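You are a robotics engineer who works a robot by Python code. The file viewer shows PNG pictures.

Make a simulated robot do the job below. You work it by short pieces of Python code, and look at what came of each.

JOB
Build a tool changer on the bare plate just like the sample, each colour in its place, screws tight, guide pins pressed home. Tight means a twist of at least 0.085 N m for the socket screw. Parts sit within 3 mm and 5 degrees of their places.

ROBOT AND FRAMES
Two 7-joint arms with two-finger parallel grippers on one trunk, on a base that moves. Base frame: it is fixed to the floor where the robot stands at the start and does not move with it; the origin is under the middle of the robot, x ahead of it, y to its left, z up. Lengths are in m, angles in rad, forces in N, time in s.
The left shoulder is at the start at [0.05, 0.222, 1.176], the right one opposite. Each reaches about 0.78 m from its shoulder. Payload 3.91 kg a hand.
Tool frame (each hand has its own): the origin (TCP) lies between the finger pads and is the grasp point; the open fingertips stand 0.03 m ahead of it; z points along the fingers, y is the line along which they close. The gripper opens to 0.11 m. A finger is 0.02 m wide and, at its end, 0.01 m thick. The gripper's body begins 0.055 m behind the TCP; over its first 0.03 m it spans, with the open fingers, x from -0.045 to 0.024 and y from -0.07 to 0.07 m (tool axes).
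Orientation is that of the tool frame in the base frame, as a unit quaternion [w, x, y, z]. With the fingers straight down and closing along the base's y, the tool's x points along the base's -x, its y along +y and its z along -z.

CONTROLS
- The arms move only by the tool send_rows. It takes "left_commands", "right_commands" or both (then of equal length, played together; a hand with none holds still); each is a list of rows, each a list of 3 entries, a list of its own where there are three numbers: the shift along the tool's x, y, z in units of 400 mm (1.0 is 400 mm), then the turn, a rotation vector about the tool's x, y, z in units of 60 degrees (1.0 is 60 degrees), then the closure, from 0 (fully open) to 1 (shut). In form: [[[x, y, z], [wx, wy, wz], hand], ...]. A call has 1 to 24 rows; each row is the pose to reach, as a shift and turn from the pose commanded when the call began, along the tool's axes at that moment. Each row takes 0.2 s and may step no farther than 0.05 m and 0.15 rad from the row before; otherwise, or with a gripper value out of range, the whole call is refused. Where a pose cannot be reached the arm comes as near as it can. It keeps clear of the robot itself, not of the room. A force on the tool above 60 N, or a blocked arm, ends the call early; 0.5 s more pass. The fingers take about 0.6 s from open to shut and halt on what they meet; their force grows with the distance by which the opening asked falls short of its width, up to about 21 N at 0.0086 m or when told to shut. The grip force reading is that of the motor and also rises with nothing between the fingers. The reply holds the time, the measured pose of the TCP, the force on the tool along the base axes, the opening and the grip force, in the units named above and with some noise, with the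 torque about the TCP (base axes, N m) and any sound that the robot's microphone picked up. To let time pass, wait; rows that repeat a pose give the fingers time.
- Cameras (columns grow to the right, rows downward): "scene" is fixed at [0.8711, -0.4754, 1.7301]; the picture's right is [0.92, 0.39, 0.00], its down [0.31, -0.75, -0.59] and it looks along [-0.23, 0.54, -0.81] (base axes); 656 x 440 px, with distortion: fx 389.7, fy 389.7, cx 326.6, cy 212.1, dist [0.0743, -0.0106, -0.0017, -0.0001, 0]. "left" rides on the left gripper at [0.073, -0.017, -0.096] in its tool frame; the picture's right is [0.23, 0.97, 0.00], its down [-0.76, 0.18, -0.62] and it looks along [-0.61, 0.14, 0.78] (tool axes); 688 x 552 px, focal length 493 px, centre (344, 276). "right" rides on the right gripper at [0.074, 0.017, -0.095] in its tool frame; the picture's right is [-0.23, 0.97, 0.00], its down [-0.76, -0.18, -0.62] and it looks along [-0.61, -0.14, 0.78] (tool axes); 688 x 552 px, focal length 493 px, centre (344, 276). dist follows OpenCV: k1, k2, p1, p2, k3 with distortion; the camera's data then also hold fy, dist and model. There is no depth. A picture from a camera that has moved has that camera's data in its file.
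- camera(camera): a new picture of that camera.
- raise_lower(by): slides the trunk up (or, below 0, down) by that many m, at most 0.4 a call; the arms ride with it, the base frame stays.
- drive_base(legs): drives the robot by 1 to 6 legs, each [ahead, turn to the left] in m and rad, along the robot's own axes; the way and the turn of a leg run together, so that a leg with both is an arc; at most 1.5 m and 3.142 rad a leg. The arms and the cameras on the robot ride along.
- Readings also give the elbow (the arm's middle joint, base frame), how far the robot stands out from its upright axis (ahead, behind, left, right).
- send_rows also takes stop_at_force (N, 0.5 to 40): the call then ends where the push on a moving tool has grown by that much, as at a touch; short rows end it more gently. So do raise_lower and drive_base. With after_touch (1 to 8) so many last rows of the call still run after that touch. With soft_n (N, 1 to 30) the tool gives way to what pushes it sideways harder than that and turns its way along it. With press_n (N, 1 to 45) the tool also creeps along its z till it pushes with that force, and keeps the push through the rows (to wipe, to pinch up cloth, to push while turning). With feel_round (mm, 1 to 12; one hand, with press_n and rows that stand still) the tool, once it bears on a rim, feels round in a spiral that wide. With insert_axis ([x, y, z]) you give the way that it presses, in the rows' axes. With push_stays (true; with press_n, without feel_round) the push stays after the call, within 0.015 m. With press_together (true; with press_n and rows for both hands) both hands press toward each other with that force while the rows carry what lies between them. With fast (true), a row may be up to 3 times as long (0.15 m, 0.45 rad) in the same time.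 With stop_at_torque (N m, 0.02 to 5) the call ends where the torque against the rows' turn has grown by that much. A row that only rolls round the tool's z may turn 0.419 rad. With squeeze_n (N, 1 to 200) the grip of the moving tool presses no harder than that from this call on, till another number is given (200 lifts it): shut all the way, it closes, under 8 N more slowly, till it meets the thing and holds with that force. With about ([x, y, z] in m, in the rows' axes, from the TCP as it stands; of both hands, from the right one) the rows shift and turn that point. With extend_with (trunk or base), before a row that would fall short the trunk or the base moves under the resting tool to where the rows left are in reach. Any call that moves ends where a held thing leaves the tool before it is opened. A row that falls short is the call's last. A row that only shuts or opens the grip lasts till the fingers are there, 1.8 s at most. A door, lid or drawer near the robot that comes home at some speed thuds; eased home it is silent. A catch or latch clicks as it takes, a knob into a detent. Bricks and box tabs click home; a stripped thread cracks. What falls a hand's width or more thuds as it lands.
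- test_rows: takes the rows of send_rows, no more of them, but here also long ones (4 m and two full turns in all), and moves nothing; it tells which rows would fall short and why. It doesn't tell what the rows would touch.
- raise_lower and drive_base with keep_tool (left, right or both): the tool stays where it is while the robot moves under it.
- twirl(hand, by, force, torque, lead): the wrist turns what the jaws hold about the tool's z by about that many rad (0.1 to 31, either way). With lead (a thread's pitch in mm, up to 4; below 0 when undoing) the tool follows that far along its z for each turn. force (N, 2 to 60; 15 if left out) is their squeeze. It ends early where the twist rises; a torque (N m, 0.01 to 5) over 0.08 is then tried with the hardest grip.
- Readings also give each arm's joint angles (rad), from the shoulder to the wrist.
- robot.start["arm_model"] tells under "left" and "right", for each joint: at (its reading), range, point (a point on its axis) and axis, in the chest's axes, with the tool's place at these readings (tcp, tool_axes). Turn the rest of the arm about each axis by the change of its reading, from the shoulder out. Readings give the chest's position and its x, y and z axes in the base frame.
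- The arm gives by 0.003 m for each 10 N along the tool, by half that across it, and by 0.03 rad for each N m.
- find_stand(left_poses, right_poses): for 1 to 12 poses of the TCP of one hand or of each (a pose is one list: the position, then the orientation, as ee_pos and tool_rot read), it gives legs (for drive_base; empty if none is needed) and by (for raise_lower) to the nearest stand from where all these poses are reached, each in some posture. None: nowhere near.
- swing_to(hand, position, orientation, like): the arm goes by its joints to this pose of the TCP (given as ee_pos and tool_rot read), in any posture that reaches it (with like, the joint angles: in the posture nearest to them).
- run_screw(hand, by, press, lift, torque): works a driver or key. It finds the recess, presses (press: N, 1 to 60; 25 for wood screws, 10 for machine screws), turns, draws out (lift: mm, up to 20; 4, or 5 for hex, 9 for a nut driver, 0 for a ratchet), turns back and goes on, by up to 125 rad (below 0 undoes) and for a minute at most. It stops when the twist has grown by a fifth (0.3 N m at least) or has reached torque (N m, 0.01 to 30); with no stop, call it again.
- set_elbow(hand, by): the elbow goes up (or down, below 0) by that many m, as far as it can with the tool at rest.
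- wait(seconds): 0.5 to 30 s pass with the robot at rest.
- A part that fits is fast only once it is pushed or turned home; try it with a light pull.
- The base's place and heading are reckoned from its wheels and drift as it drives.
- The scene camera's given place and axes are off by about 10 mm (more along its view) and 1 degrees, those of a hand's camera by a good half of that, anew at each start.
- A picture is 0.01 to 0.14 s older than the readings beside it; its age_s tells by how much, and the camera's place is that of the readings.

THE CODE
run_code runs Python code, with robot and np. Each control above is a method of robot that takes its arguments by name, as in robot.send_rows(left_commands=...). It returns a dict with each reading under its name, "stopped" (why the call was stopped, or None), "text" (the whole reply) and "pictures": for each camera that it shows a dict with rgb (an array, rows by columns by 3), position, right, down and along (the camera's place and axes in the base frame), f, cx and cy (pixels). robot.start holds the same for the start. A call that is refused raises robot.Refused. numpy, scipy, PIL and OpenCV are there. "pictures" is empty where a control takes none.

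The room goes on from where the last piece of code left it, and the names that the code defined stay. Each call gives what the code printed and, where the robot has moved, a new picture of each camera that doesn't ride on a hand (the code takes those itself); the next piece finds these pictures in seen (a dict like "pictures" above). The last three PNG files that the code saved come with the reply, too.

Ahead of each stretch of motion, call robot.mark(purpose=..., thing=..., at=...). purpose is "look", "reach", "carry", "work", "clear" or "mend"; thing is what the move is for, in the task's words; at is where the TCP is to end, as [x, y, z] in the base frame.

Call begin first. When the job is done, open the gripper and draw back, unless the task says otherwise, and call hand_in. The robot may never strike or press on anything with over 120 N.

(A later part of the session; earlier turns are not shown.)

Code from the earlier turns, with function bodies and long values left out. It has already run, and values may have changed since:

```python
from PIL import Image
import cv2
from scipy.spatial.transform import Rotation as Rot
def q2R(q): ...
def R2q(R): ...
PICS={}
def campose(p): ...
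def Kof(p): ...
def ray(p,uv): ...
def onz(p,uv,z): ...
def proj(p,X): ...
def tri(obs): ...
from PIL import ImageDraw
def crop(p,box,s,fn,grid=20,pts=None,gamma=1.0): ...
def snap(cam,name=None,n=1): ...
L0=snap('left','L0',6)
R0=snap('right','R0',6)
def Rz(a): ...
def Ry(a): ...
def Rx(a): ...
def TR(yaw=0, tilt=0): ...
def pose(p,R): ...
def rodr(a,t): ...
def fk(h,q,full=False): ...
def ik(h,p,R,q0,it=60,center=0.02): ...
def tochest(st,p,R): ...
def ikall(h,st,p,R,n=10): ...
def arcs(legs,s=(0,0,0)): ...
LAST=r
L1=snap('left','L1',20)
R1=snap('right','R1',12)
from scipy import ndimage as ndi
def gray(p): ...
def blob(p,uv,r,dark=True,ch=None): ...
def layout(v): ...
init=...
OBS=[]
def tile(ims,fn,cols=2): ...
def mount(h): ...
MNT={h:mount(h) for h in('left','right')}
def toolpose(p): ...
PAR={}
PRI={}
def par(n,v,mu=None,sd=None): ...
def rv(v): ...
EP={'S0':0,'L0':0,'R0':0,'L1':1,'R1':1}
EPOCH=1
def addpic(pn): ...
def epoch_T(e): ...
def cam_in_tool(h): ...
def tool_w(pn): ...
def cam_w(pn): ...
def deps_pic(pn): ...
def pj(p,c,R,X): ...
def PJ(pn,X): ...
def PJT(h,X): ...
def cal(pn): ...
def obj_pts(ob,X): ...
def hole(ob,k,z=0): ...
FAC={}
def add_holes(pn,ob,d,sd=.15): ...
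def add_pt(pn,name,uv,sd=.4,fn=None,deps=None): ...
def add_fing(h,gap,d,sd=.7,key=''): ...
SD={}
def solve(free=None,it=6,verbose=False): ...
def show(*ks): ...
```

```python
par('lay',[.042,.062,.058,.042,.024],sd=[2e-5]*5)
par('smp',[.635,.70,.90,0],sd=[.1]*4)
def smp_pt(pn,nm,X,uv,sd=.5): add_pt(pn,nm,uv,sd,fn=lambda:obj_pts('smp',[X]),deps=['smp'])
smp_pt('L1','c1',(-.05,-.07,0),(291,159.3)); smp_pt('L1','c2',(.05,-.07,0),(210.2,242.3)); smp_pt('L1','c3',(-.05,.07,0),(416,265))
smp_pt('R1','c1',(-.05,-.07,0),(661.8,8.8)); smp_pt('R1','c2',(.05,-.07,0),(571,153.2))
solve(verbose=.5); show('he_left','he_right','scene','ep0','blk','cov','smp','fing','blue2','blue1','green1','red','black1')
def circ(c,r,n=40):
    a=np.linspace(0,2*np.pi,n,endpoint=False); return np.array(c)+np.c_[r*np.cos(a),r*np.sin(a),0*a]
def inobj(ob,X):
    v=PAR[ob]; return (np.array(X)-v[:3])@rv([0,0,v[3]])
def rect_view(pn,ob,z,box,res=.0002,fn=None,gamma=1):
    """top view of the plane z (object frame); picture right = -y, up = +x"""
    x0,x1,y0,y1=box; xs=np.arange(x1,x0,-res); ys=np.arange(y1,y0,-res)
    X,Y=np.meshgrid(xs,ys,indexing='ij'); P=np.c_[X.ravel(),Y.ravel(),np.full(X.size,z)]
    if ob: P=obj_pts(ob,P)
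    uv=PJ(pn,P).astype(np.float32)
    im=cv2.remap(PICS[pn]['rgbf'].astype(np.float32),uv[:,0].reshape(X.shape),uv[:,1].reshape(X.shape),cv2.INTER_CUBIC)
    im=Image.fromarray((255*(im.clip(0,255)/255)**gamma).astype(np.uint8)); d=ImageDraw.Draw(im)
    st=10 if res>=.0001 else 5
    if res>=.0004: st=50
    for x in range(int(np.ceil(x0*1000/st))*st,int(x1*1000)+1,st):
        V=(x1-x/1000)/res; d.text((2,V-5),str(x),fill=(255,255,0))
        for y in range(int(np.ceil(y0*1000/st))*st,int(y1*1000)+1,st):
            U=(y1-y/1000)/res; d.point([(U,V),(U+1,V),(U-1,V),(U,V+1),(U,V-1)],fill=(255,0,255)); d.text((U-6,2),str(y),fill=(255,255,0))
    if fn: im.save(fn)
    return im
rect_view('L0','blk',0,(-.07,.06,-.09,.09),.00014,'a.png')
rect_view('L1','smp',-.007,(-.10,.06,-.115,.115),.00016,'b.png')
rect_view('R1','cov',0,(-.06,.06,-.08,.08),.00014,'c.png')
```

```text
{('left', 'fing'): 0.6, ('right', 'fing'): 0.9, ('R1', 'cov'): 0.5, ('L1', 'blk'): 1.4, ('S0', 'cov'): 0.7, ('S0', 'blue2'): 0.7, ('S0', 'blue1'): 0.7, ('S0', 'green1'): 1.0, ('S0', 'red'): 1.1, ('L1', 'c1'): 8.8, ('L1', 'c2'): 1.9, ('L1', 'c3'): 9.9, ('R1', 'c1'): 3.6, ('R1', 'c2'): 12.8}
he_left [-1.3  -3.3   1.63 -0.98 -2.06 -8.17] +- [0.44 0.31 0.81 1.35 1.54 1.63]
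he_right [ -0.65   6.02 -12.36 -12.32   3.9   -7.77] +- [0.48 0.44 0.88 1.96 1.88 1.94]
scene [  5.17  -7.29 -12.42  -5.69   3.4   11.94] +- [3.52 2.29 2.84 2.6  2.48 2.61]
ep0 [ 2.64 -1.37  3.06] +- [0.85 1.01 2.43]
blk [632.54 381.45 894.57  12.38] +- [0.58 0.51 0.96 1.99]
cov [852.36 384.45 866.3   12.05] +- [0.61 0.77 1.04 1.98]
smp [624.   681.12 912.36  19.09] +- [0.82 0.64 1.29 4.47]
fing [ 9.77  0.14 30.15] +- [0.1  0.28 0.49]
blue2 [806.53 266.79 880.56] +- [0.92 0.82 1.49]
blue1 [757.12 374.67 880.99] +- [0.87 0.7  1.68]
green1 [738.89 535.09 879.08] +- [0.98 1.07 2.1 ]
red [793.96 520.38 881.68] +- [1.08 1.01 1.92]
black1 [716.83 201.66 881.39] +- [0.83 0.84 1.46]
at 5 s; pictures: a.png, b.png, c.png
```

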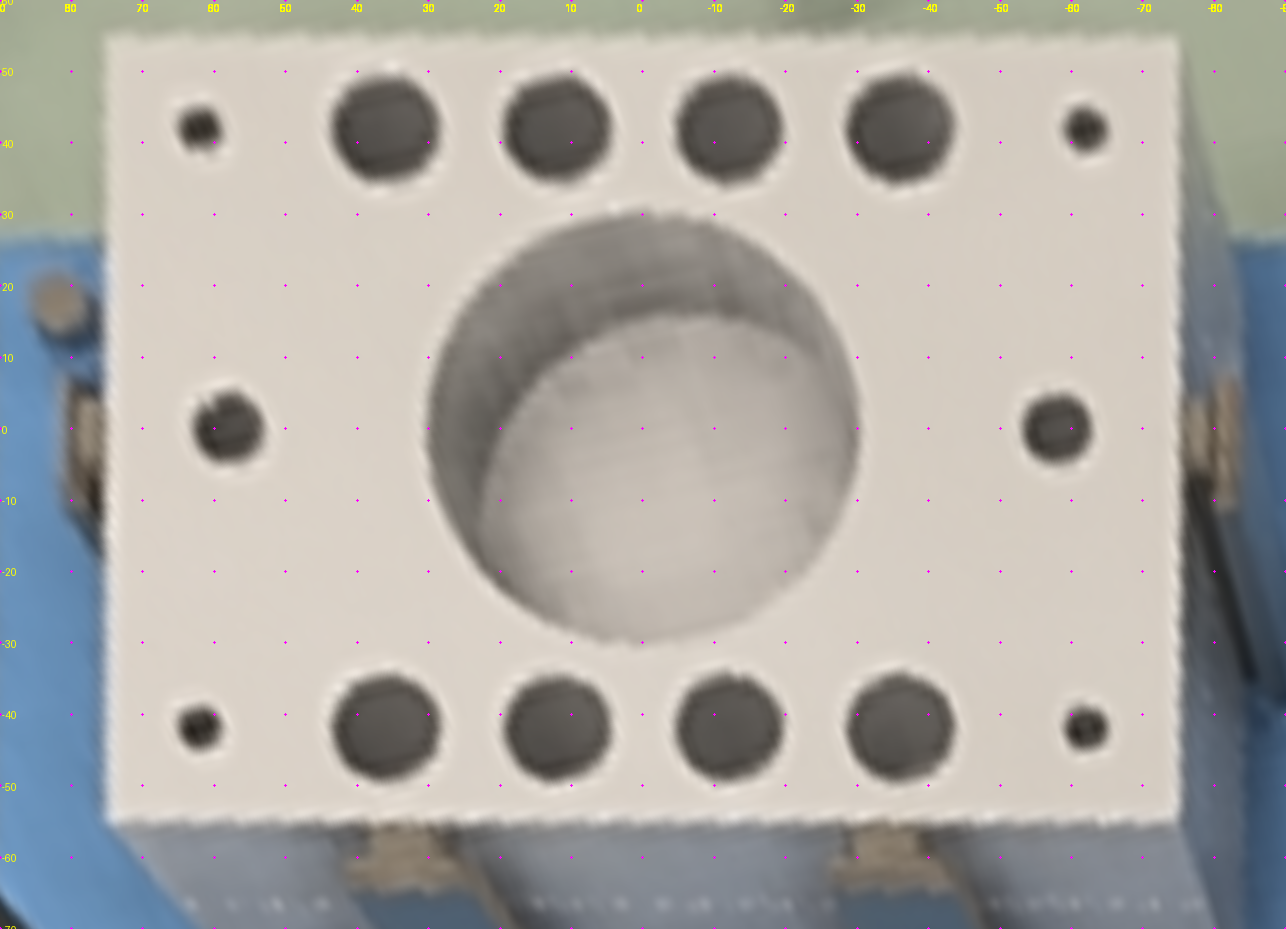

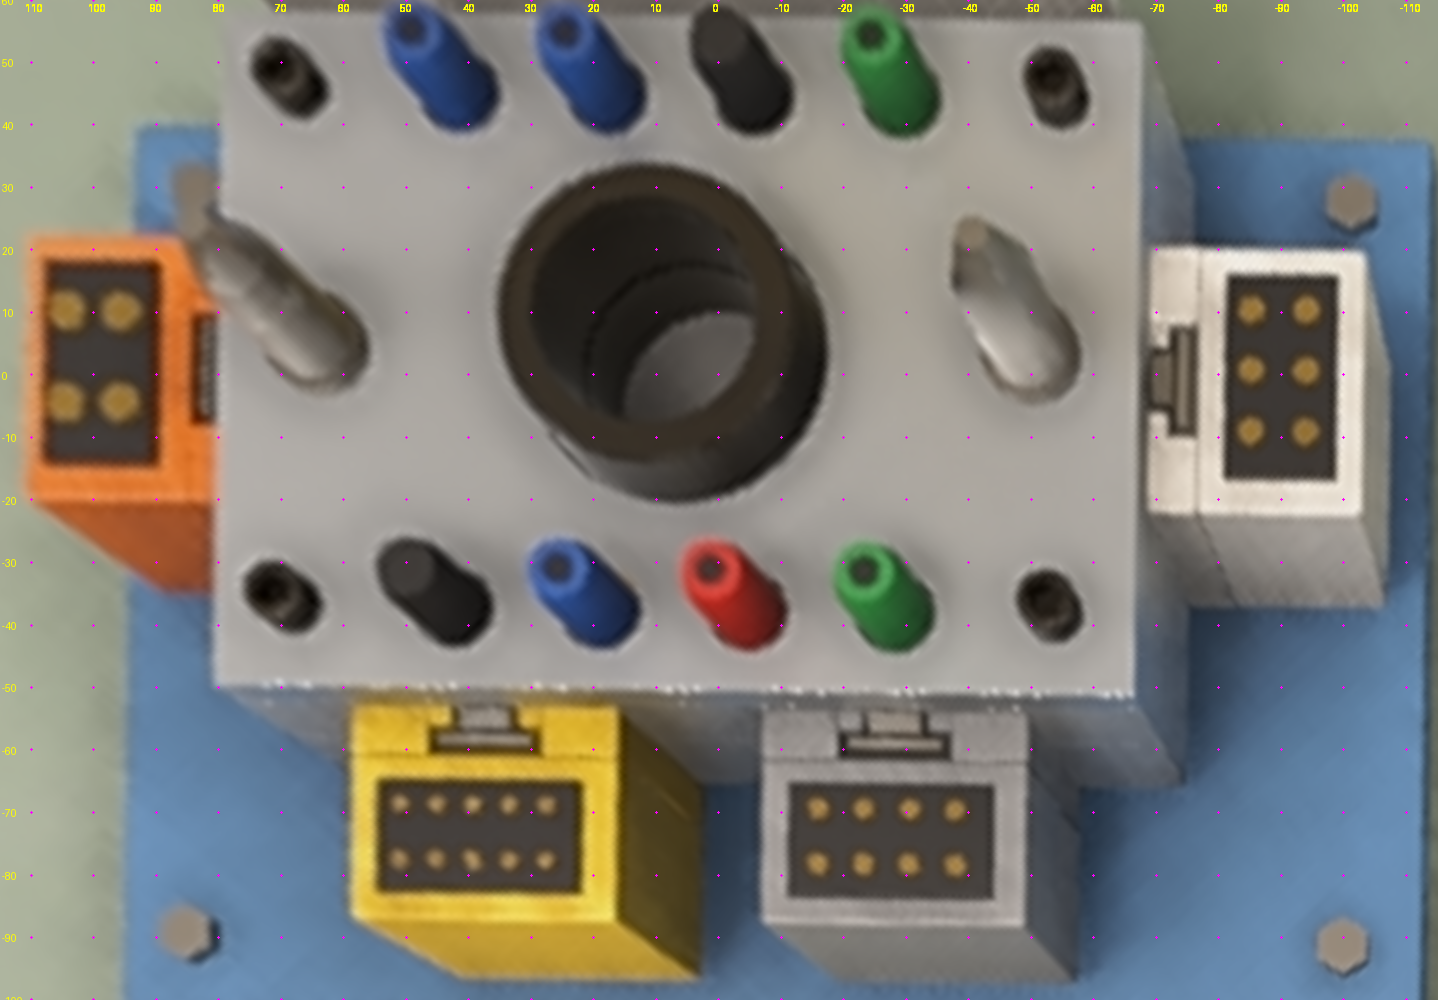

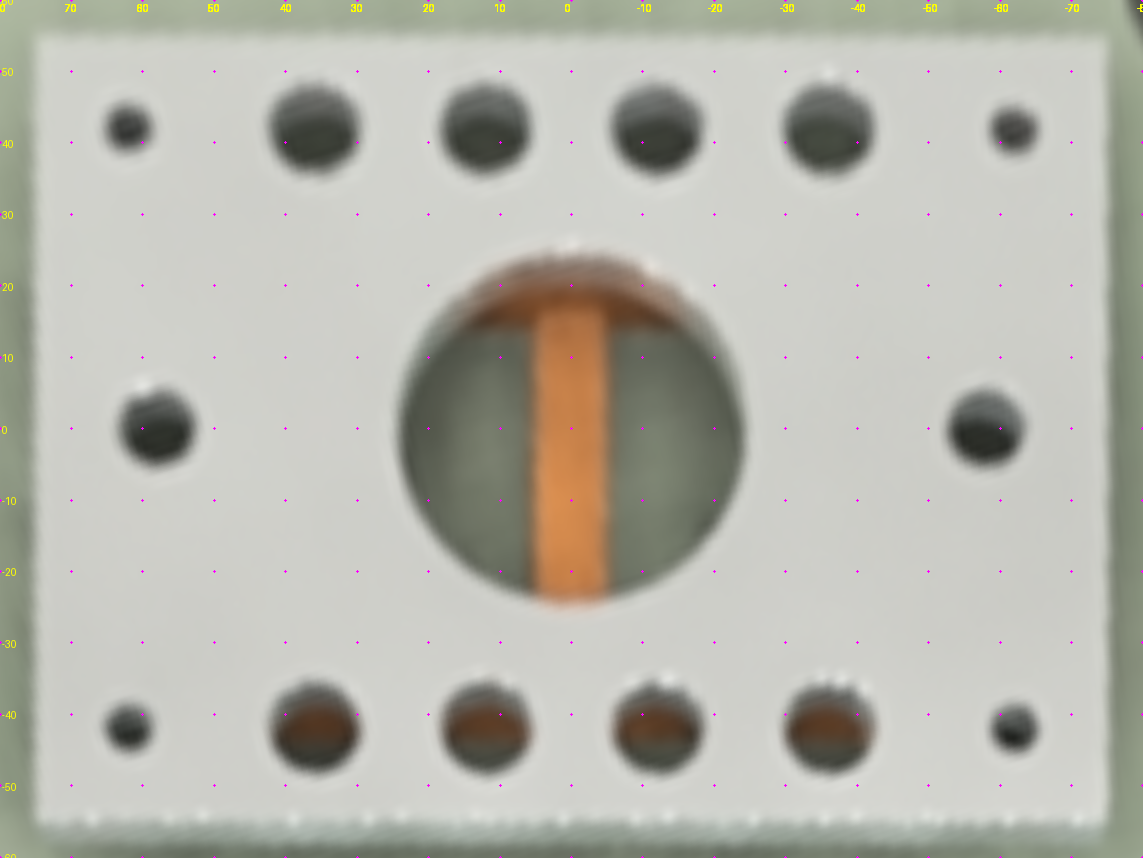

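```python
smp_pt('L1','c1',(-.055,-.075,0),(291,159.3)); smp_pt('L1','c2',(.055,-.075,0),(210.2,242.3)); smp_pt('L1','c3',(-.055,.075,0),(416,265))
smp_pt('R1','c1',(-.055,-.075,0),(661.8,8.8)); smp_pt('R1','c2',(.055,-.075,0),(571,153.2))
par('hf',[.012],sd=[.01])
for k,uv in {'Fn0':(315.7,209),'Fn1':(337.5,226.5),'Fn2':(358,243),'Ff0':(252,268.2),'Ff2':(293.2,296.6),'Ff3':(312.6,310)}.items():
    add_pt('L1','t'+k,uv,.3,fn=lambda k=k:hole('smp',k,PAR['hf'][0]),deps=['smp','hf'])
for k,uv in {'Ff0':(629.5,159.2),'Ff2':(679.4,175.5)}.items():
    add_pt('R1','t'+k,uv,.3,fn=lambda k=k:hole('smp',k,PAR['hf'][0]),deps=['smp','hf'])
solve(verbose=.9); show('he_left','he_right','scene','ep0','blk','cov','smp','hf','fing','blue2','blue1','green1','red','black1')
def side_view(pn,c,w,z0,z1,res=.00008,gamma=.8,st=5):
    """vertical plane through c facing the camera"""
    cc,_=cam_w(pn); c=np.array(c,float); d=c-cc; el=np.degrees(np.arctan2(-d[2],np.hypot(*d[:2]))); d[2]=0; d/=np.linalg.norm(d); e=np.array([d[1],-d[0],0])
    ss=np.arange(-w,w,res); zs=np.arange(z1,z0,-res); Z,S=np.meshgrid(zs,ss,indexing='ij')
    P=c+S.ravel()[:,None]*e+Z.ravel()[:,None]*np.array([0,0,1.]); uv=PJ(pn,P).astype(np.float32)
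    im=cv2.remap(PICS[pn]['rgbf'].astype(np.float32),uv[:,0].reshape(Z.shape),uv[:,1].reshape(Z.shape),cv2.INTER_CUBIC)
    im=Image.fromarray((255*(im.clip(0,255)/255)**gamma).astype(np.uint8)); dr=ImageDraw.Draw(im)
    for z in range(int(np.ceil(z0*1000/st))*st,int(z1*1000)+1,st):
        V=(z1-z/1000)/res; dr.text((2,V-5),str(z),fill=(255,255,0))
        for s in range(-int(w*1000/st)*st,int(w*1000)+1,st):
            U=(s/1000+w)/res; dr.point([(U,V),(U+1,V),(U-1,V),(U,V+1),(U,V-1)],fill=(255,0,255))
    dr.text((30,2),'%s el %.1f tan %.2f'%(pn,el,np.tan(np.radians(el))),fill=(255,255,0))
    return im
tile([side_view('L1',hole('smp',k),.014,-.02,.045) for k in('P-','P+','Fn1','Sn-')],'a.png',4)
tile([side_view('L0',PAR['green1'],.014,-.045,.012),side_view('L0',PAR['black1'],.014,-.045,.012),side_view('R1',PAR['green1'],.014,-.045,.012),side_view('R1',PAR['red'],.014,-.045,.012)],'b.png',4)
def hgt(pn,uv,xy):
    c,v=ray(cal(pn),uv); t=((np.array(xy[:2])-c[:2])@v[:2])/(v[:2]@v[:2]); return c+t*v-xy
print('ring top',hgt('L1',(314.2,260.5),hole('smp','C')),'pin',hgt('L1',(259,236.8),hole('smp','P-')),hgt('R1',(652,108),hole('smp','P-')))
print('blk bottom',hgt('L0',(376,281),obj_pts('blk',[-.055,-.075,0])[0]),'smp bottom',hgt('L1',(294.5,139.5),obj_pts('smp',[-.055,-.075,0])[0]))
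rect_view('L1','smp',-.006,(-.10,.06,-.115,.115),.00016,'c.png')
```

```text
{('S0', 'green1'): 0.9, ('S0', 'red'): 1.0}
he_left [-1.4  -3.    1.66  0.73 -1.82 -8.04] +- [0.44 0.3  0.81 1.3  1.48 1.53]
he_right [ -1.19   7.08 -11.27  -7.21   3.5   -2.62] +- [0.47 0.39 0.87 1.71 1.82 1.69]
scene [  5.07  -7.51 -13.63  -5.57   2.69  12.14] +- [3.52 2.28 2.83 2.59 2.45 2.58]
ep0 [ 2.94 -0.46 -1.49] +- [0.84 0.96 2.12]
blk [633.88 380.73 893.26   8.19] +- [0.56 0.48 0.95 1.8 ]
cov [853.73 382.4  865.53   7.54] +- [0.59 0.68 1.03 1.72]
smp [631.25 690.7  899.04   7.88] +- [0.65 0.51 1.13 2.12]
hf [14.5] +- [0.37]
fing [ 9.74 -0.03 30.13] +- [0.1  0.28 0.49]
blue2 [807.42 265.   879.72] +- [0.92 0.76 1.48]
blue1 [758.46 373.24 879.93] +- [0.86 0.64 1.67]
green1 [740.84 533.41 878.16] +- [0.94 1.01 2.08]
red [795.82 518.51 880.73] +- [1.04 0.94 1.91]
black1 [717.36 200.28 880.4 ] +- [0.82 0.8  1.45]
ring top [ 0.0001 -0.0001  0.0101] pin [-0.      0.0001  0.0324] [-0.0001  0.      0.0308]
blk bottom [-0.      0.0001 -0.0328] smp bottom [-0.      0.     -0.0376]
at 5 s; pictures: a.png, b.png, c.png
```

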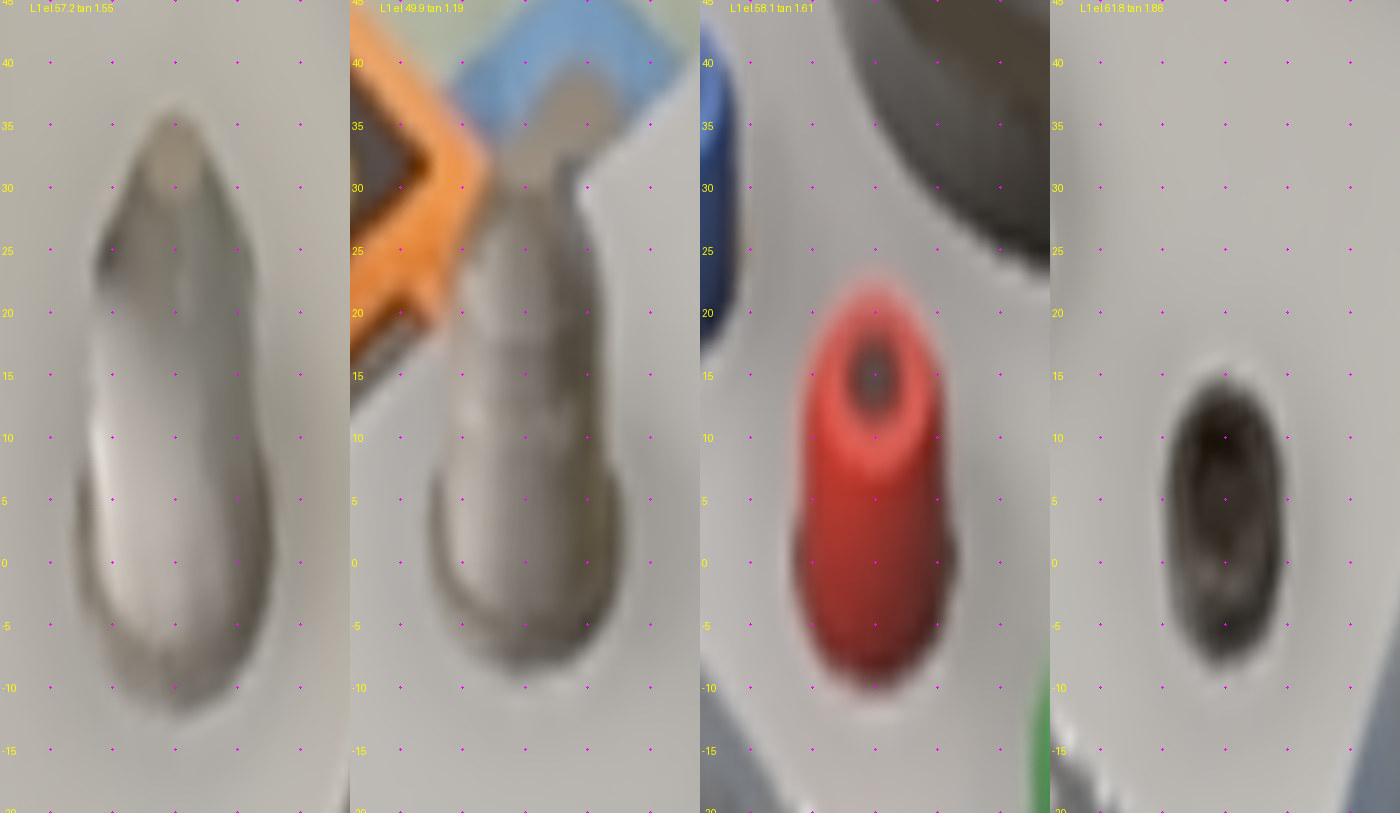

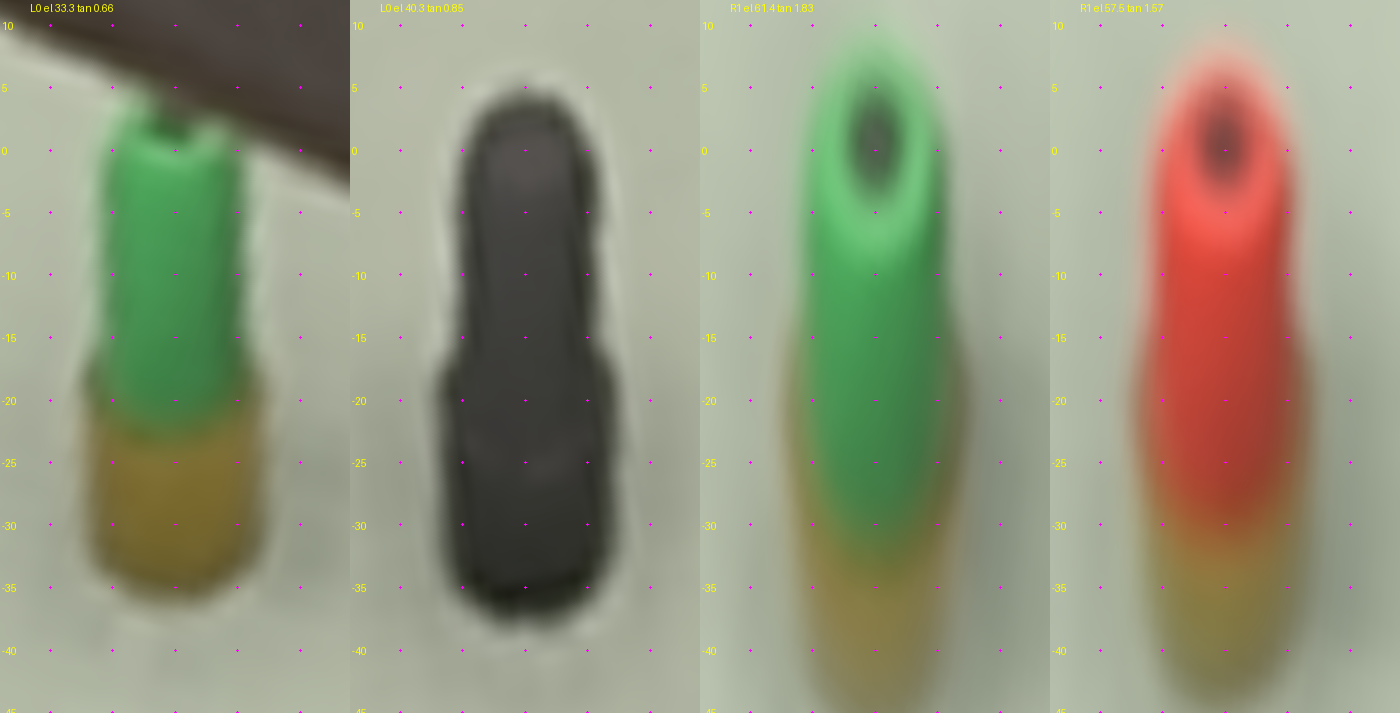

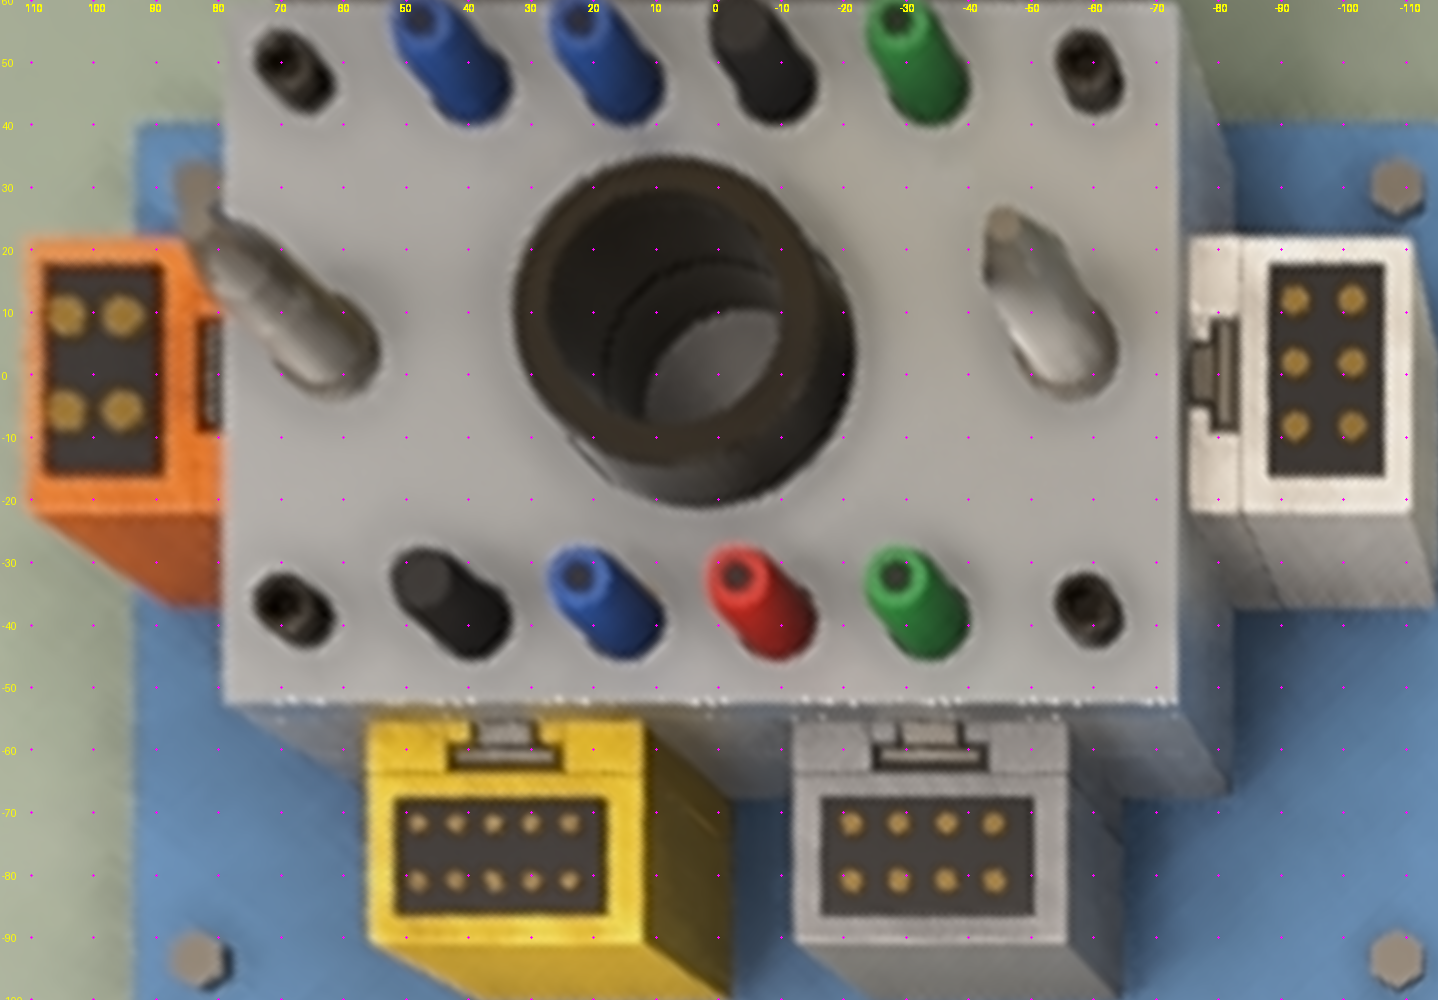

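```python
def TP(psi,tilt=0):
    """tool x (camera side) towards azimuth psi; fingers lean towards psi by tilt"""
    return Rz(psi)@Ry(-tilt)@np.diag([1.,-1,-1])
def rvec(R): return Rot.from_matrix(R).as_rotvec()
def lerp(a,b,t): return (a[0]+(b[0]-a[0])*t,a[1]@rv(rvec(a[1].T@b[1])*t),a[2]+(b[2]-a[2])*t)
CUR={'left':tool_w('L1'),'right':tool_w('R1')}; GAP={'left':.11,'right':.11}
def plan(h,wps,blend=.04,v0=.012,v1=.008,vmax=.047,wmax=.14,start=None):
    P=[start or (*CUR[h],GAP[h])]
    for w in wps:
        w=list(w)+[None]*(3-len(w)); P.append((np.array(w[0],float),P[-1][1] if w[1] is None else w[1],P[-1][2] if w[2] is None else w[2]))
    Ls=[max(np.linalg.norm(P[i+1][0]-P[i][0]),.2*np.linalg.norm(rvec(P[i][1].T@P[i+1][1])),1e-6) for i in range(len(P)-1)]
    bl=list(blend) if hasattr(blend,'__len__') else [blend]*len(P)
    D=[P[0]]; a=P[0]
    for i in range(1,len(P)):
        if i<len(P)-1:
            f0=min(bl[i-1]/Ls[i-1],.5); f1=min(bl[i-1]/Ls[i],.5)
            b=lerp(P[i],P[i-1],f0); c=lerp(P[i],P[i+1],f1)
            D+=[lerp(a,b,t) for t in np.linspace(0,1,41)[1:]]
            D+=[lerp(lerp(b,P[i],t),lerp(P[i],c,t),t) for t in np.linspace(0,1,21)[1:]]; a=c
        else: D+=[lerp(a,P[i],t) for t in np.linspace(0,1,41)[1:]]
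    dp=np.array([np.linalg.norm(D[i+1][0]-D[i][0]) for i in range(len(D)-1)]); dr=np.array([np.linalg.norm(rvec(D[i][1].T@D[i+1][1])) for i in range(len(D)-1)])
    dl=np.maximum(dp,dr*vmax/wmax)+1e-9; s=np.cumsum(dl)-dl/2; L=dl.sum(); acc=.016
    v=np.minimum(vmax,np.minimum(np.sqrt((v0*.3)**2+2*acc*s*v0/.012),np.sqrt((v1*.3)**2+2*acc*(L-s)*v1/.012)))
    T=np.r_[0,np.cumsum(dl/v)]; n=max(1,int(np.ceil(T[-1]))); out=[]
    for k in range(1,n+1):
        x=np.interp(T[-1]*k/n,T,np.arange(len(T))); i=min(int(x),len(D)-2); out.append(lerp(D[i],D[i+1],x-i))
    return out
def torows(base,poses):
    p0,R0=base[:2]; rows=[]; prev=np.zeros(3)
    for p,R,g in poses:
        w=rvec(R0.T@R); n=np.linalg.norm(w)
        if n>1e-6:
            w2=w*(1-2*np.pi/n)
            if np.linalg.norm(w2-prev)<np.linalg.norm(w-prev): w=w2
        prev=w; rows.append([(R0.T@(p-p0)/.4).tolist(),(w/(np.pi/3)).tolist(),float(np.clip(1-g/.11,0,1))])
    return rows
STD=set(k for k in robot.start)
def brief(r,h):
    extra=[l for l in r['text'].split('\n') if l.split(':')[0] not in STD]
    print('t',r['time'],'pos',np.array(r[h+'_ee_pos'])*1000,'F',r[h+'_ft_force'],'M',r[h+'_wrist_torque'],'gap',r[h+'_finger_gap'],r[h+'_gripper_force'],'q',np.round(r[h+'_joint angles'],2),'elb z',r[h+'_elbow'][2],'chest z',r['chest position'][2],r['stopped'] or '',extra or '')
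def took(r,h,quiet=False):
    global LAST
    LAST={k:v for k,v in r.items() if k!='pictures'}; CUR[h]=(np.array(r[h+'_ee_pos']),q2R(r[h+'_tool_rot']))
    if not quiet: brief(r,h)
def run(h,poses,**kw):
    base=CUR[h]; n=-(-len(poses)//24); sz=-(-len(poses)//n)
    for i in range(0,len(poses),sz):
        ch=poses[i:i+sz]; r=robot.send_rows(**{h+'_commands':torows(base,ch)},**kw); base=ch[-1]; GAP[h]=ch[-1][2]
        took(r,h)
        if r['stopped']: break
    print('   off target mm',(1000*(CUR[h][0]-poses[-1][0])).round(1),'mrad',(1000*rvec(CUR[h][1]@poses[-1][1].T)).round(1))
    return r
def test(h,poses):
    k=-(-len(poses)//24); ps=poses[::-1][::k][::-1]
    r=robot.test_rows(**{h+'_commands':torows(CUR[h],ps)}); print(len(poses),'rows:',r['text']); return r
def mark(pu,th,at): robot.mark(purpose=pu,thing=th,at=[float(x) for x in at])
def look(h,name,n=6):
    p=snap(h,name,n); p['rd']=LAST; p['gap']=LAST[h+'_finger_gap']; addpic(name); CUR[h]=p['T']; return p
Z=np.array([0,0,1.])
for uv in((188,314),(325,390)):
    c,v=ray(cal('L1'),uv); print('card',c+v*(.692-c[0])/v[0])
top=PAR['blue1']
ps=plan('right',[(top+Z*.12,TP(90),.04),(top+Z*.055,None,.04)])
r=test('right',ps); print({k:v for k,v in r.items() if k!='pictures'})
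```

```text
card [0.692  0.6212 0.984 ]
card [0.692  0.7633 0.9768]
20 rows: every row is in reach
{'stopped': None, 'text': 'every row is in reach', 'every row is in reach': ''}
at 5 s; pictures: scene
```

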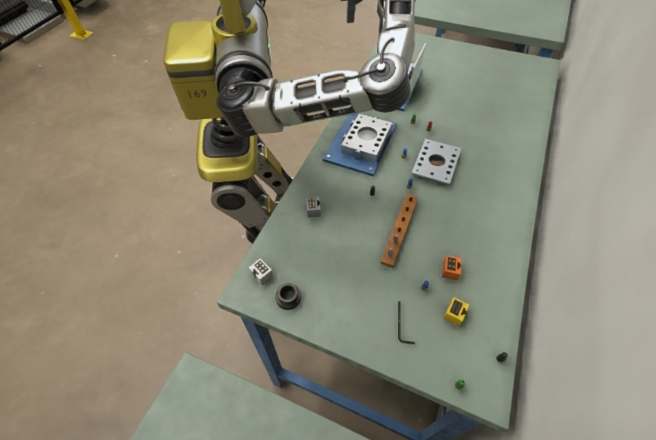

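```python
mark('reach','blue air fitting',top+Z*.016)
run('right',ps)
p=look('right','R2'); crop(p,(0,0,688,400),2,'a.png',50,pts=PJ('R2',[top]+[hole('blk',k) for k in layout(PAR['lay'])]+[hole('cov',k) for k in layout(PAR['lay'])]))
```

```text
t 9.1 pos [757.7 370.8 934.9] F [-0.5, -1.0, -0.1] M [0.01, 0.01, -0.01] gap 0.0408 0.2 q [ 1.67  0.47 -1.88  1.57 -1.48  1.32  0.04] elb z 1.1962 chest z 1.1754  ["right joints allow a turn about the tool's z of: [2.967, -2.967]"]
   off target mm [-0.8 -2.4 -0. ] mrad [-5.7  0.  -2.8]
at 9 s; pictures: scene, a.png
```

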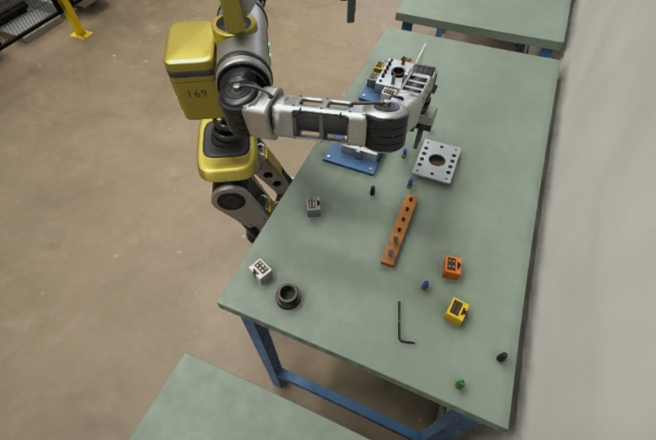

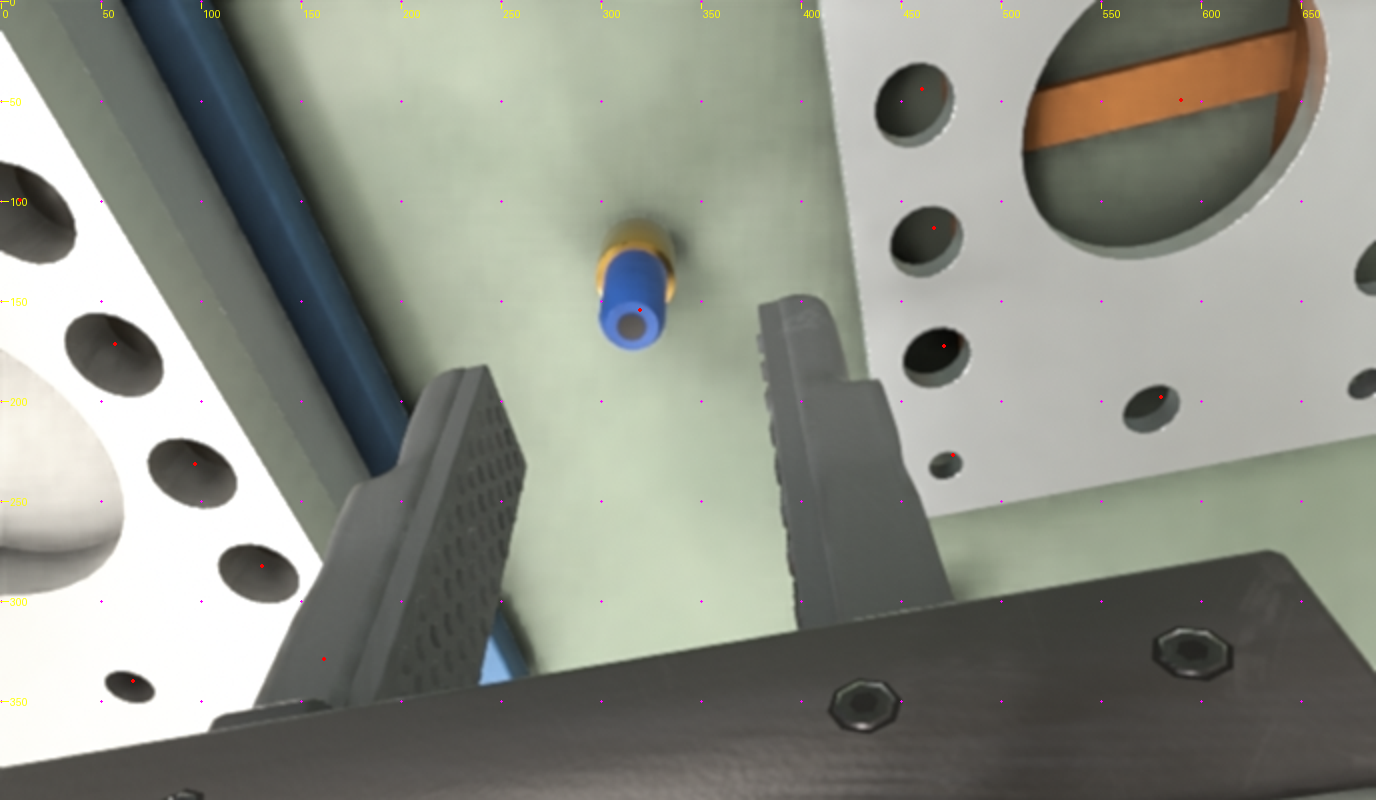

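```python
def samp(img,uv):
    uv=np.asarray(uv)
    if img.ndim==2: return ndi.map_coordinates(img,[uv[...,1],uv[...,0]],order=1,mode='nearest')
    return np.stack([samp(img[...,k],uv) for k in range(img.shape[2])],-1)
def hand_mask(pn):
    p=PICS[pn]
    if 'mask' in p: return p['mask']
    h=p['cam']; m=np.ones(p['rgb'].shape[:2],np.uint8); m[:2]=0;m[-2:]=0;m[:,:2]=0;m[:,-2:]=0
    if h!='scene':
        poly=[(0,378),(688,260),(688,552),(0,552)] if h=='right' else [(0,338),(688,442),(688,552),(0,552)]
        cv2.fillConvexPoly(m,np.array(poly,np.int32),0); g=p.get('gap',.11)/2
        for s in(-1,1):
            for z0,z1,t in((.010,.031,.0105),(-.055,.014,.017)):
                X=[[x,s*y,z] for x in(-.0108,.0108) for y in(g-.001,g+t) for z in(z0,z1)]
                cv2.fillConvexPoly(m,cv2.convexHull(PJT(h,X).round().astype(np.int32)),0)
    p['mask']=m.astype(np.float32); return p['mask']
def fit_circle(pn,c,r,img=None,sign=1,search=.004,w=.0008,minc=25,R=np.eye(3),tol=.0005,fixr=False,n=72):
    """circle of radius r near c in plane R; sign=1: darker inside. returns centre(3), radius, inlier share"""
    p=PICS[pn]; g=gray(p) if img is None else img; m=hand_mask(pn); cp=cam_w(pn); c=np.array(c,float)
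    a=np.linspace(0,2*np.pi,n,endpoint=False); D=np.c_[np.cos(a),np.sin(a),0*a]@R.T
    if ((c-cp[0])@cp[1])[2]<.03: return c,r,0
    P=lambda X:pj(p,*cp,X.reshape(-1,3)).reshape(X.shape[:-1]+(2,))
    px=np.linalg.norm(c-cp[0])/p['f']
    if search:
        s=np.arange(-search,search+1e-9,.0004); O=np.array([[x,y,0] for x in s for y in s])@R.T; e=max(.0006,1.2*px)
        ui=P(c+O[:,None]+D*(r-e)); uo=P(c+O[:,None]+D*(r+e))
        sc=(np.clip(sign*(samp(g,uo)-samp(g,ui)),-2*minc,2*minc)*samp(m,ui)*samp(m,uo)).sum(1); c=c+O[np.argmax(sc)]
    rr=r; w=max(w,2*px)
    for it in range(2):
        s=np.linspace(-w-px,w+px,61); uv=P(c+D[:,None]*(rr+s)[None,:,None]); v=samp(g,uv); ok=samp(m,uv).min(1)>.9
        dv=sign*ndi.gaussian_filter1d(v,.6*px/(s[1]-s[0]),axis=1,order=1,mode='nearest'); k=dv.argmax(1)
        ok&=(k>5)&(k<55)&(dv.max(1)*3*px/(s[1]-s[0])>minc); e=rr+s[k]
        if ok.sum()<n/5: return c,rr,0
        A=np.c_[np.cos(a),np.sin(a),np.ones(n)*(0 if fixr else 1)]; wt=ok*1.; y=e-rr
        for j in range(12):
            x=np.linalg.lstsq(A*wt[:,None],y*wt,rcond=None)[0]; res=y-A@x; wt=ok/(1+(res/(.35*px*(3 if j<3 else 1)))**2)
        c=c+R@np.array([x[0],x[1],0]); rr+=x[2]
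    sh=(ok&(np.abs(res)<.5*px)).mean()
    return c,rr,(sh if abs(rr-r)<tol else 0)
RAD={'blk':{'F':.0075,'S':.0029,'P':.0048,'C':.030},'cov':{'F':.0061,'S':.0030,'P':.005,'C':.024}}
def see_holes(pn,ob,skip=(),minsh=.6,search=.004,sd=.2,quiet=False):
    d={};info={}
    for k in layout(PAR['lay']):
        if k in skip or k[0] in skip: continue
        c,rr,sh=fit_circle(pn,hole(ob,k),RAD[ob[:3]][k[0]],search=search)
        if sh>=minsh: d[k]=PJ(pn,c)[0]; info[k]=(round(rr*2000,2),round(sh,2),(1000*(c-hole(ob,k)))[:2].round(2).tolist())
    if not quiet: print(pn,ob,' '.join('%s d%.2f %.2f %s'%(k,*v) for k,v in info.items()))
    if d: add_holes(pn,ob,d,sd)
    return d
see_holes('R2','blk',search=.005); see_holes('R2','cov',search=.005)
def sat(p): return p['rgbf'].max(2)-p['rgbf'].min(2)
c,rr,sh=fit_circle('R2',PAR['blue1'],.0024,sat(PICS['R2']),search=.005); print(c,rr,sh)
add_pt('R2','blue1',PJ('R2',c)[0],.3)
solve(verbose=.9); show('he_left','he_right','blk','cov','fing','blue1','n_R1','n_R2')
g=PICS['R2']['gap']
crop(PICS['R2'],(210,90,450,260),6,'a.png',pts=np.r_[PJT('right',[[a*PAR['fing'][0],b*g/2,PAR['fing'][2]] for a in(-1,1) for b in(-1,1)]),PJ('R2',np.r_[circ(PAR['blue1'],.0045),circ(PAR['blue1']-Z*.02,.007),circ(PAR['blue1']-Z*.032,.007)])])
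```

```text
R2 blk P- d9.75 1.00 [-1.84, -1.68] Ff0 d14.86 0.68 [-1.74, -1.85] Ff1 d15.06 1.00 [-1.52, -1.91] Ff2 d15.13 1.00 [-1.36, -1.92]
R2 cov Fn0 d12.99 0.78 [-1.61, -2.43] Fn1 d13.18 0.96 [-1.47, -2.48] Fn2 d13.15 1.00 [-1.36, -2.51]
[0.7562 0.3705 0.8799] 0.0025237081698682383 1.0
{('right', 'fing'): 0.9, ('S0', 'red'): 0.9}
he_left [-0.7  -3.03  0.56  0.94 -1.91 -6.67] +- [0.34 0.29 0.68 1.23 1.39 1.48]
he_right [ -0.63   7.48 -12.63  -6.43   4.75  -2.05] +- [0.38 0.25 0.7  1.09 1.41 1.52]
blk [632.79 379.99 894.54   4.95] +- [0.3  0.31 0.75 1.61]
cov [852.72 381.05 866.63   5.3 ] +- [0.3  0.42 0.81 1.6 ]
fing [ 9.83  0.46 30.16] +- [0.09 0.2  0.49]
blue1 [756.79 372.16 882.24] +- [0.32 0.39 0.88]
n_R1 [-0.03 -0.15  0.29  0.44  0.12 -2.57] +- [0.32 0.33 0.29 0.95 0.91 0.77]
n_R2 [ 0.21  0.37 -0.03  0.28  0.02  1.86] +- [0.32 0.34 0.3  0.94 0.94 0.78]
at 9 s; pictures: a.png
```

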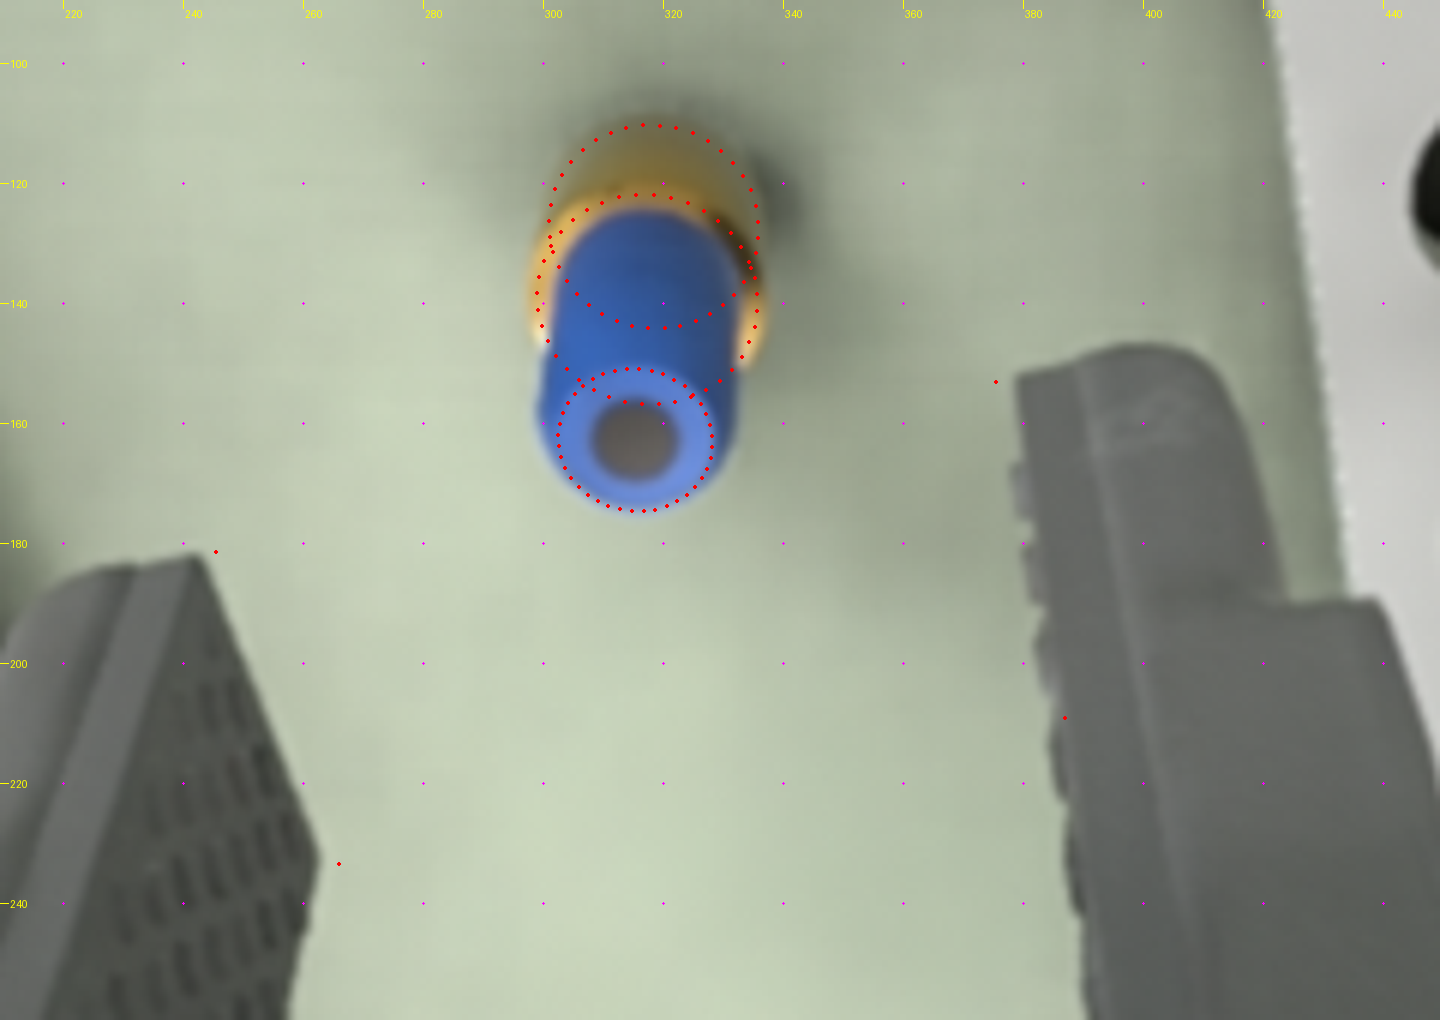

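```python
RAD={'blk':{'F':.00753,'S':.0030,'P':.0049,'C':.030},'cov':{'F':.00655,'S':.0034,'P':.0055,'C':.0245}}
par('fing',[.01,.0009,.03],sd=[.001,.0005,.0005])
add_fing('right',.0408,{(1,-1):(242.7,181.3),(-1,-1):(263,232.7),(1,1):(378.6,151.7)},key='2')
see_holes('R2','blk',search=.001); see_holes('R2','cov',search=.001);see_holes('R1','blk',search=.001); see_holes('R1','cov',search=.001)
par('zt',[.85],sd=[.01]); FAC['zblk']=(lambda:np.array([(PAR['blk'][2]-PAR['zt'][0]-.044)/.0005]),['blk','zt'])
def stand_on(nm,hh): FAC['z'+nm]=(lambda:np.array([(PAR[nm][2]-PAR['zt'][0]-hh)/.0002]),[nm,'zt'])
for nm in('blue1','blue2','green1','red','black1'): stand_on(nm,.032)
solve(verbose=.9); show('he_left','he_right','blk','cov','zt','fing','blue1','n_R1','n_R2')
CMD={'right':ps[-1][:2],'left':CUR['left']}
LOG=[]
def run(h,poses,**kw):
    base=CUR[h]; n=-(-len(poses)//24); sz=-(-len(poses)//n)
    for i in range(0,len(poses),sz):
        ch=poses[i:i+sz]; rows=torows(base,ch); r=robot.send_rows(**{h+'_commands':rows},**kw); base=ch[-1]; GAP[h]=ch[-1][2]
        c=CMD[h]; CMD[h]=(c[0]+c[1]@np.array(rows[-1][0])*.4,c[1]@rv(np.array(rows[-1][1])*np.pi/3))
        took(r,h)
        if r['stopped']: break
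    print('   off target mm',(1000*(CUR[h][0]-poses[-1][0])).round(1),'mrad',(1000*rvec(CUR[h][1]@poses[-1][1].T)).round(1),'| off cmd',(1000*(CUR[h][0]-CMD[h][0])).round(1),(1000*rvec(CUR[h][1]@CMD[h][1].T)).round(1))
    LOG.append((h,CMD[h],CUR[h],LAST))
    return r
STD|={"right joints allow a turn about the tool's z of","left joints allow a turn about the tool's z of"}
CUR['right']=tool_w('R2'); top=PAR['blue1'].copy()
ps=plan('right',[(top+Z*.036,TP(90),.026),(top+Z*.016,None,.022)],blend=.008)
run('right',ps)
p=look('right','R3'); see_holes('R3','blk',search=.002); see_holes('R3','cov',search=.002)
c,rr,sh=fit_circle('R3',PAR['blue1'],.0025,sat(p),search=.002); print(c,rr,sh)
if sh>.6: add_pt('R3','blue1',PJ('R3',c)[0],.3)
solve(verbose=1.2); show('he_right','blk','n_R3')
t,R=tool_w('R3'); print('in tool',1000*R.T@(PAR['blue1']-t))
crop(p,(210,110,450,300),6,'a.png',pts=PJ('R3',np.r_[circ(PAR['blue1'],.0045),circ(PAR['blue1']-Z*.02,.007),circ(PAR['blue1']-Z*.032,.007)]))
```

```text
R2 blk P- d9.75 1.00 [-0.06, 0.04] Ff0 d14.86 0.68 [-0.06, 0.05] Ff1 d15.07 1.00 [0.02, -0.02] Ff2 d15.15 1.00 [0.04, -0.03]
R2 cov C d49.08 0.68 [-0.08, -0.06] P- d11.11 0.97 [-0.15, 0.06] Fn0 d12.99 0.78 [-0.04, 0.04] Fn1 d13.17 0.97 [0.02, -0.01] Fn2 d13.16 1.00 [0.04, -0.03]
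R1 blk P+ d9.79 0.67 [0.07, 0.01] Sf- d5.85 1.00 [0.13, 0.01] Sf+ d5.84 1.00 [0.02, 0.02] Ff0 d15.08 1.00 [0.1, 0.03] Ff1 d15.07 1.00 [0.08, 0.03] Ff2 d15.08 1.00 [0.05, -0.01] Ff3 d15.05 1.00 [0.01, 0.01]
R1 cov C d48.67 1.00 [-0.06, 0.02] P- d10.34 1.00 [0.25, 0.01] P+ d10.13 1.00 [0.04, 0.01] Sn- d6.22 1.00 [0.14, 0.03] Sn+ d5.99 1.00 [-0.02, -0.0] Fn0 d12.39 1.00 [-0.02, -0.02] Fn1 d12.41 1.00 [-0.05, 0.03] Fn2 d12.50 1.00 [0.03, 0.06] Fn3 d12.30 1.00 [-0.01, 0.03] Sf- d6.02 1.00 [-0.03, 0.0] Sf+ d5.85 1.00 [0.02, -0.03] Ff0 d12.36 1.00 [0.11, -0.05] Ff1 d12.24 1.00 [0.0, 0.01] Ff2 d12.38 1.00 [0.12, -0.01] Ff3 d12.12 1.00 [0.02, -0.0]
{('S0', 'blue2'): 1.0, ('S0', 'green1'): 1.4, ('S0', 'red'): 0.9, 'zblk': 0.9}
he_left [ 0.09 -3.45 -0.67  0.35 -2.33 -8.12] +- [0.31 0.28 0.63 1.23 1.39 1.44]
he_right [  0.1    7.51 -14.    -6.9    4.07  -3.61] +- [0.34 0.23 0.66 1.06 1.34 1.43]
blk [632.66 380.09 895.86   6.25] +- [0.29 0.31 0.71 1.56]
cov [852.67 381.46 867.97   6.28] +- [0.31 0.41 0.75 1.54]
zt [851.39] +- [0.77]
fing [ 9.92  1.08 30.21] +- [0.08 0.15 0.49]
blue1 [756.69 372.38 883.41] +- [0.32 0.37 0.78]
n_R1 [ 0.19 -0.07  0.25  0.29 -0.18 -2.63] +- [0.32 0.33 0.3  0.92 0.91 0.74]
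n_R2 [-0.08  0.12  0.02  0.37 -0.15  2.08] +- [0.32 0.33 0.29 0.93 0.93 0.75]
t 10.1 pos [756.3 373.5 898.6] F [-0.8, 0.1, -0.2] M [-0.02, -0.04, -0.02] gap 0.0231 0.0 q [ 1.6   0.45 -1.9   1.54 -1.53  1.25  0.04] elb z 1.1766 chest z 1.1754  
   off target mm [-0.4  1.1 -0.8] mrad [ 4.2  4.2 -2.8] | off cmd [-0.9 -0.9 -0.9] [-1.2  3.9 -3.1]
R3 blk Ff1 d15.08 1.00 [1.44, 0.92]
R3 cov P- d11.11 0.78 [0.27, 1.71] Fn0 d12.99 0.99 [0.51, 1.41] Fn1 d13.12 1.00 [0.51, 1.24] Fn2 d13.15 1.00 [0.47, 1.09]
[0.7575 0.3734 0.8834] 0.0025587465071899847 1.0
{('S0', 'green1'): 1.4}
he_right [  0.05   7.37 -13.85  -7.54   3.84  -3.86] +- [0.33 0.22 0.65 0.99 1.28 1.4 ]
blk [632.88 380.19 895.42   7.06] +- [0.24 0.28 0.68 1.53]
n_R3 [-0.42 -0.3   0.55 -0.45 -0.46 -1.34] +- [0.25 0.25 0.24 0.95 0.85 0.69]
in tool [-1.1511  0.3221 15.9571]
at 10 s; pictures: scene, a.png
```

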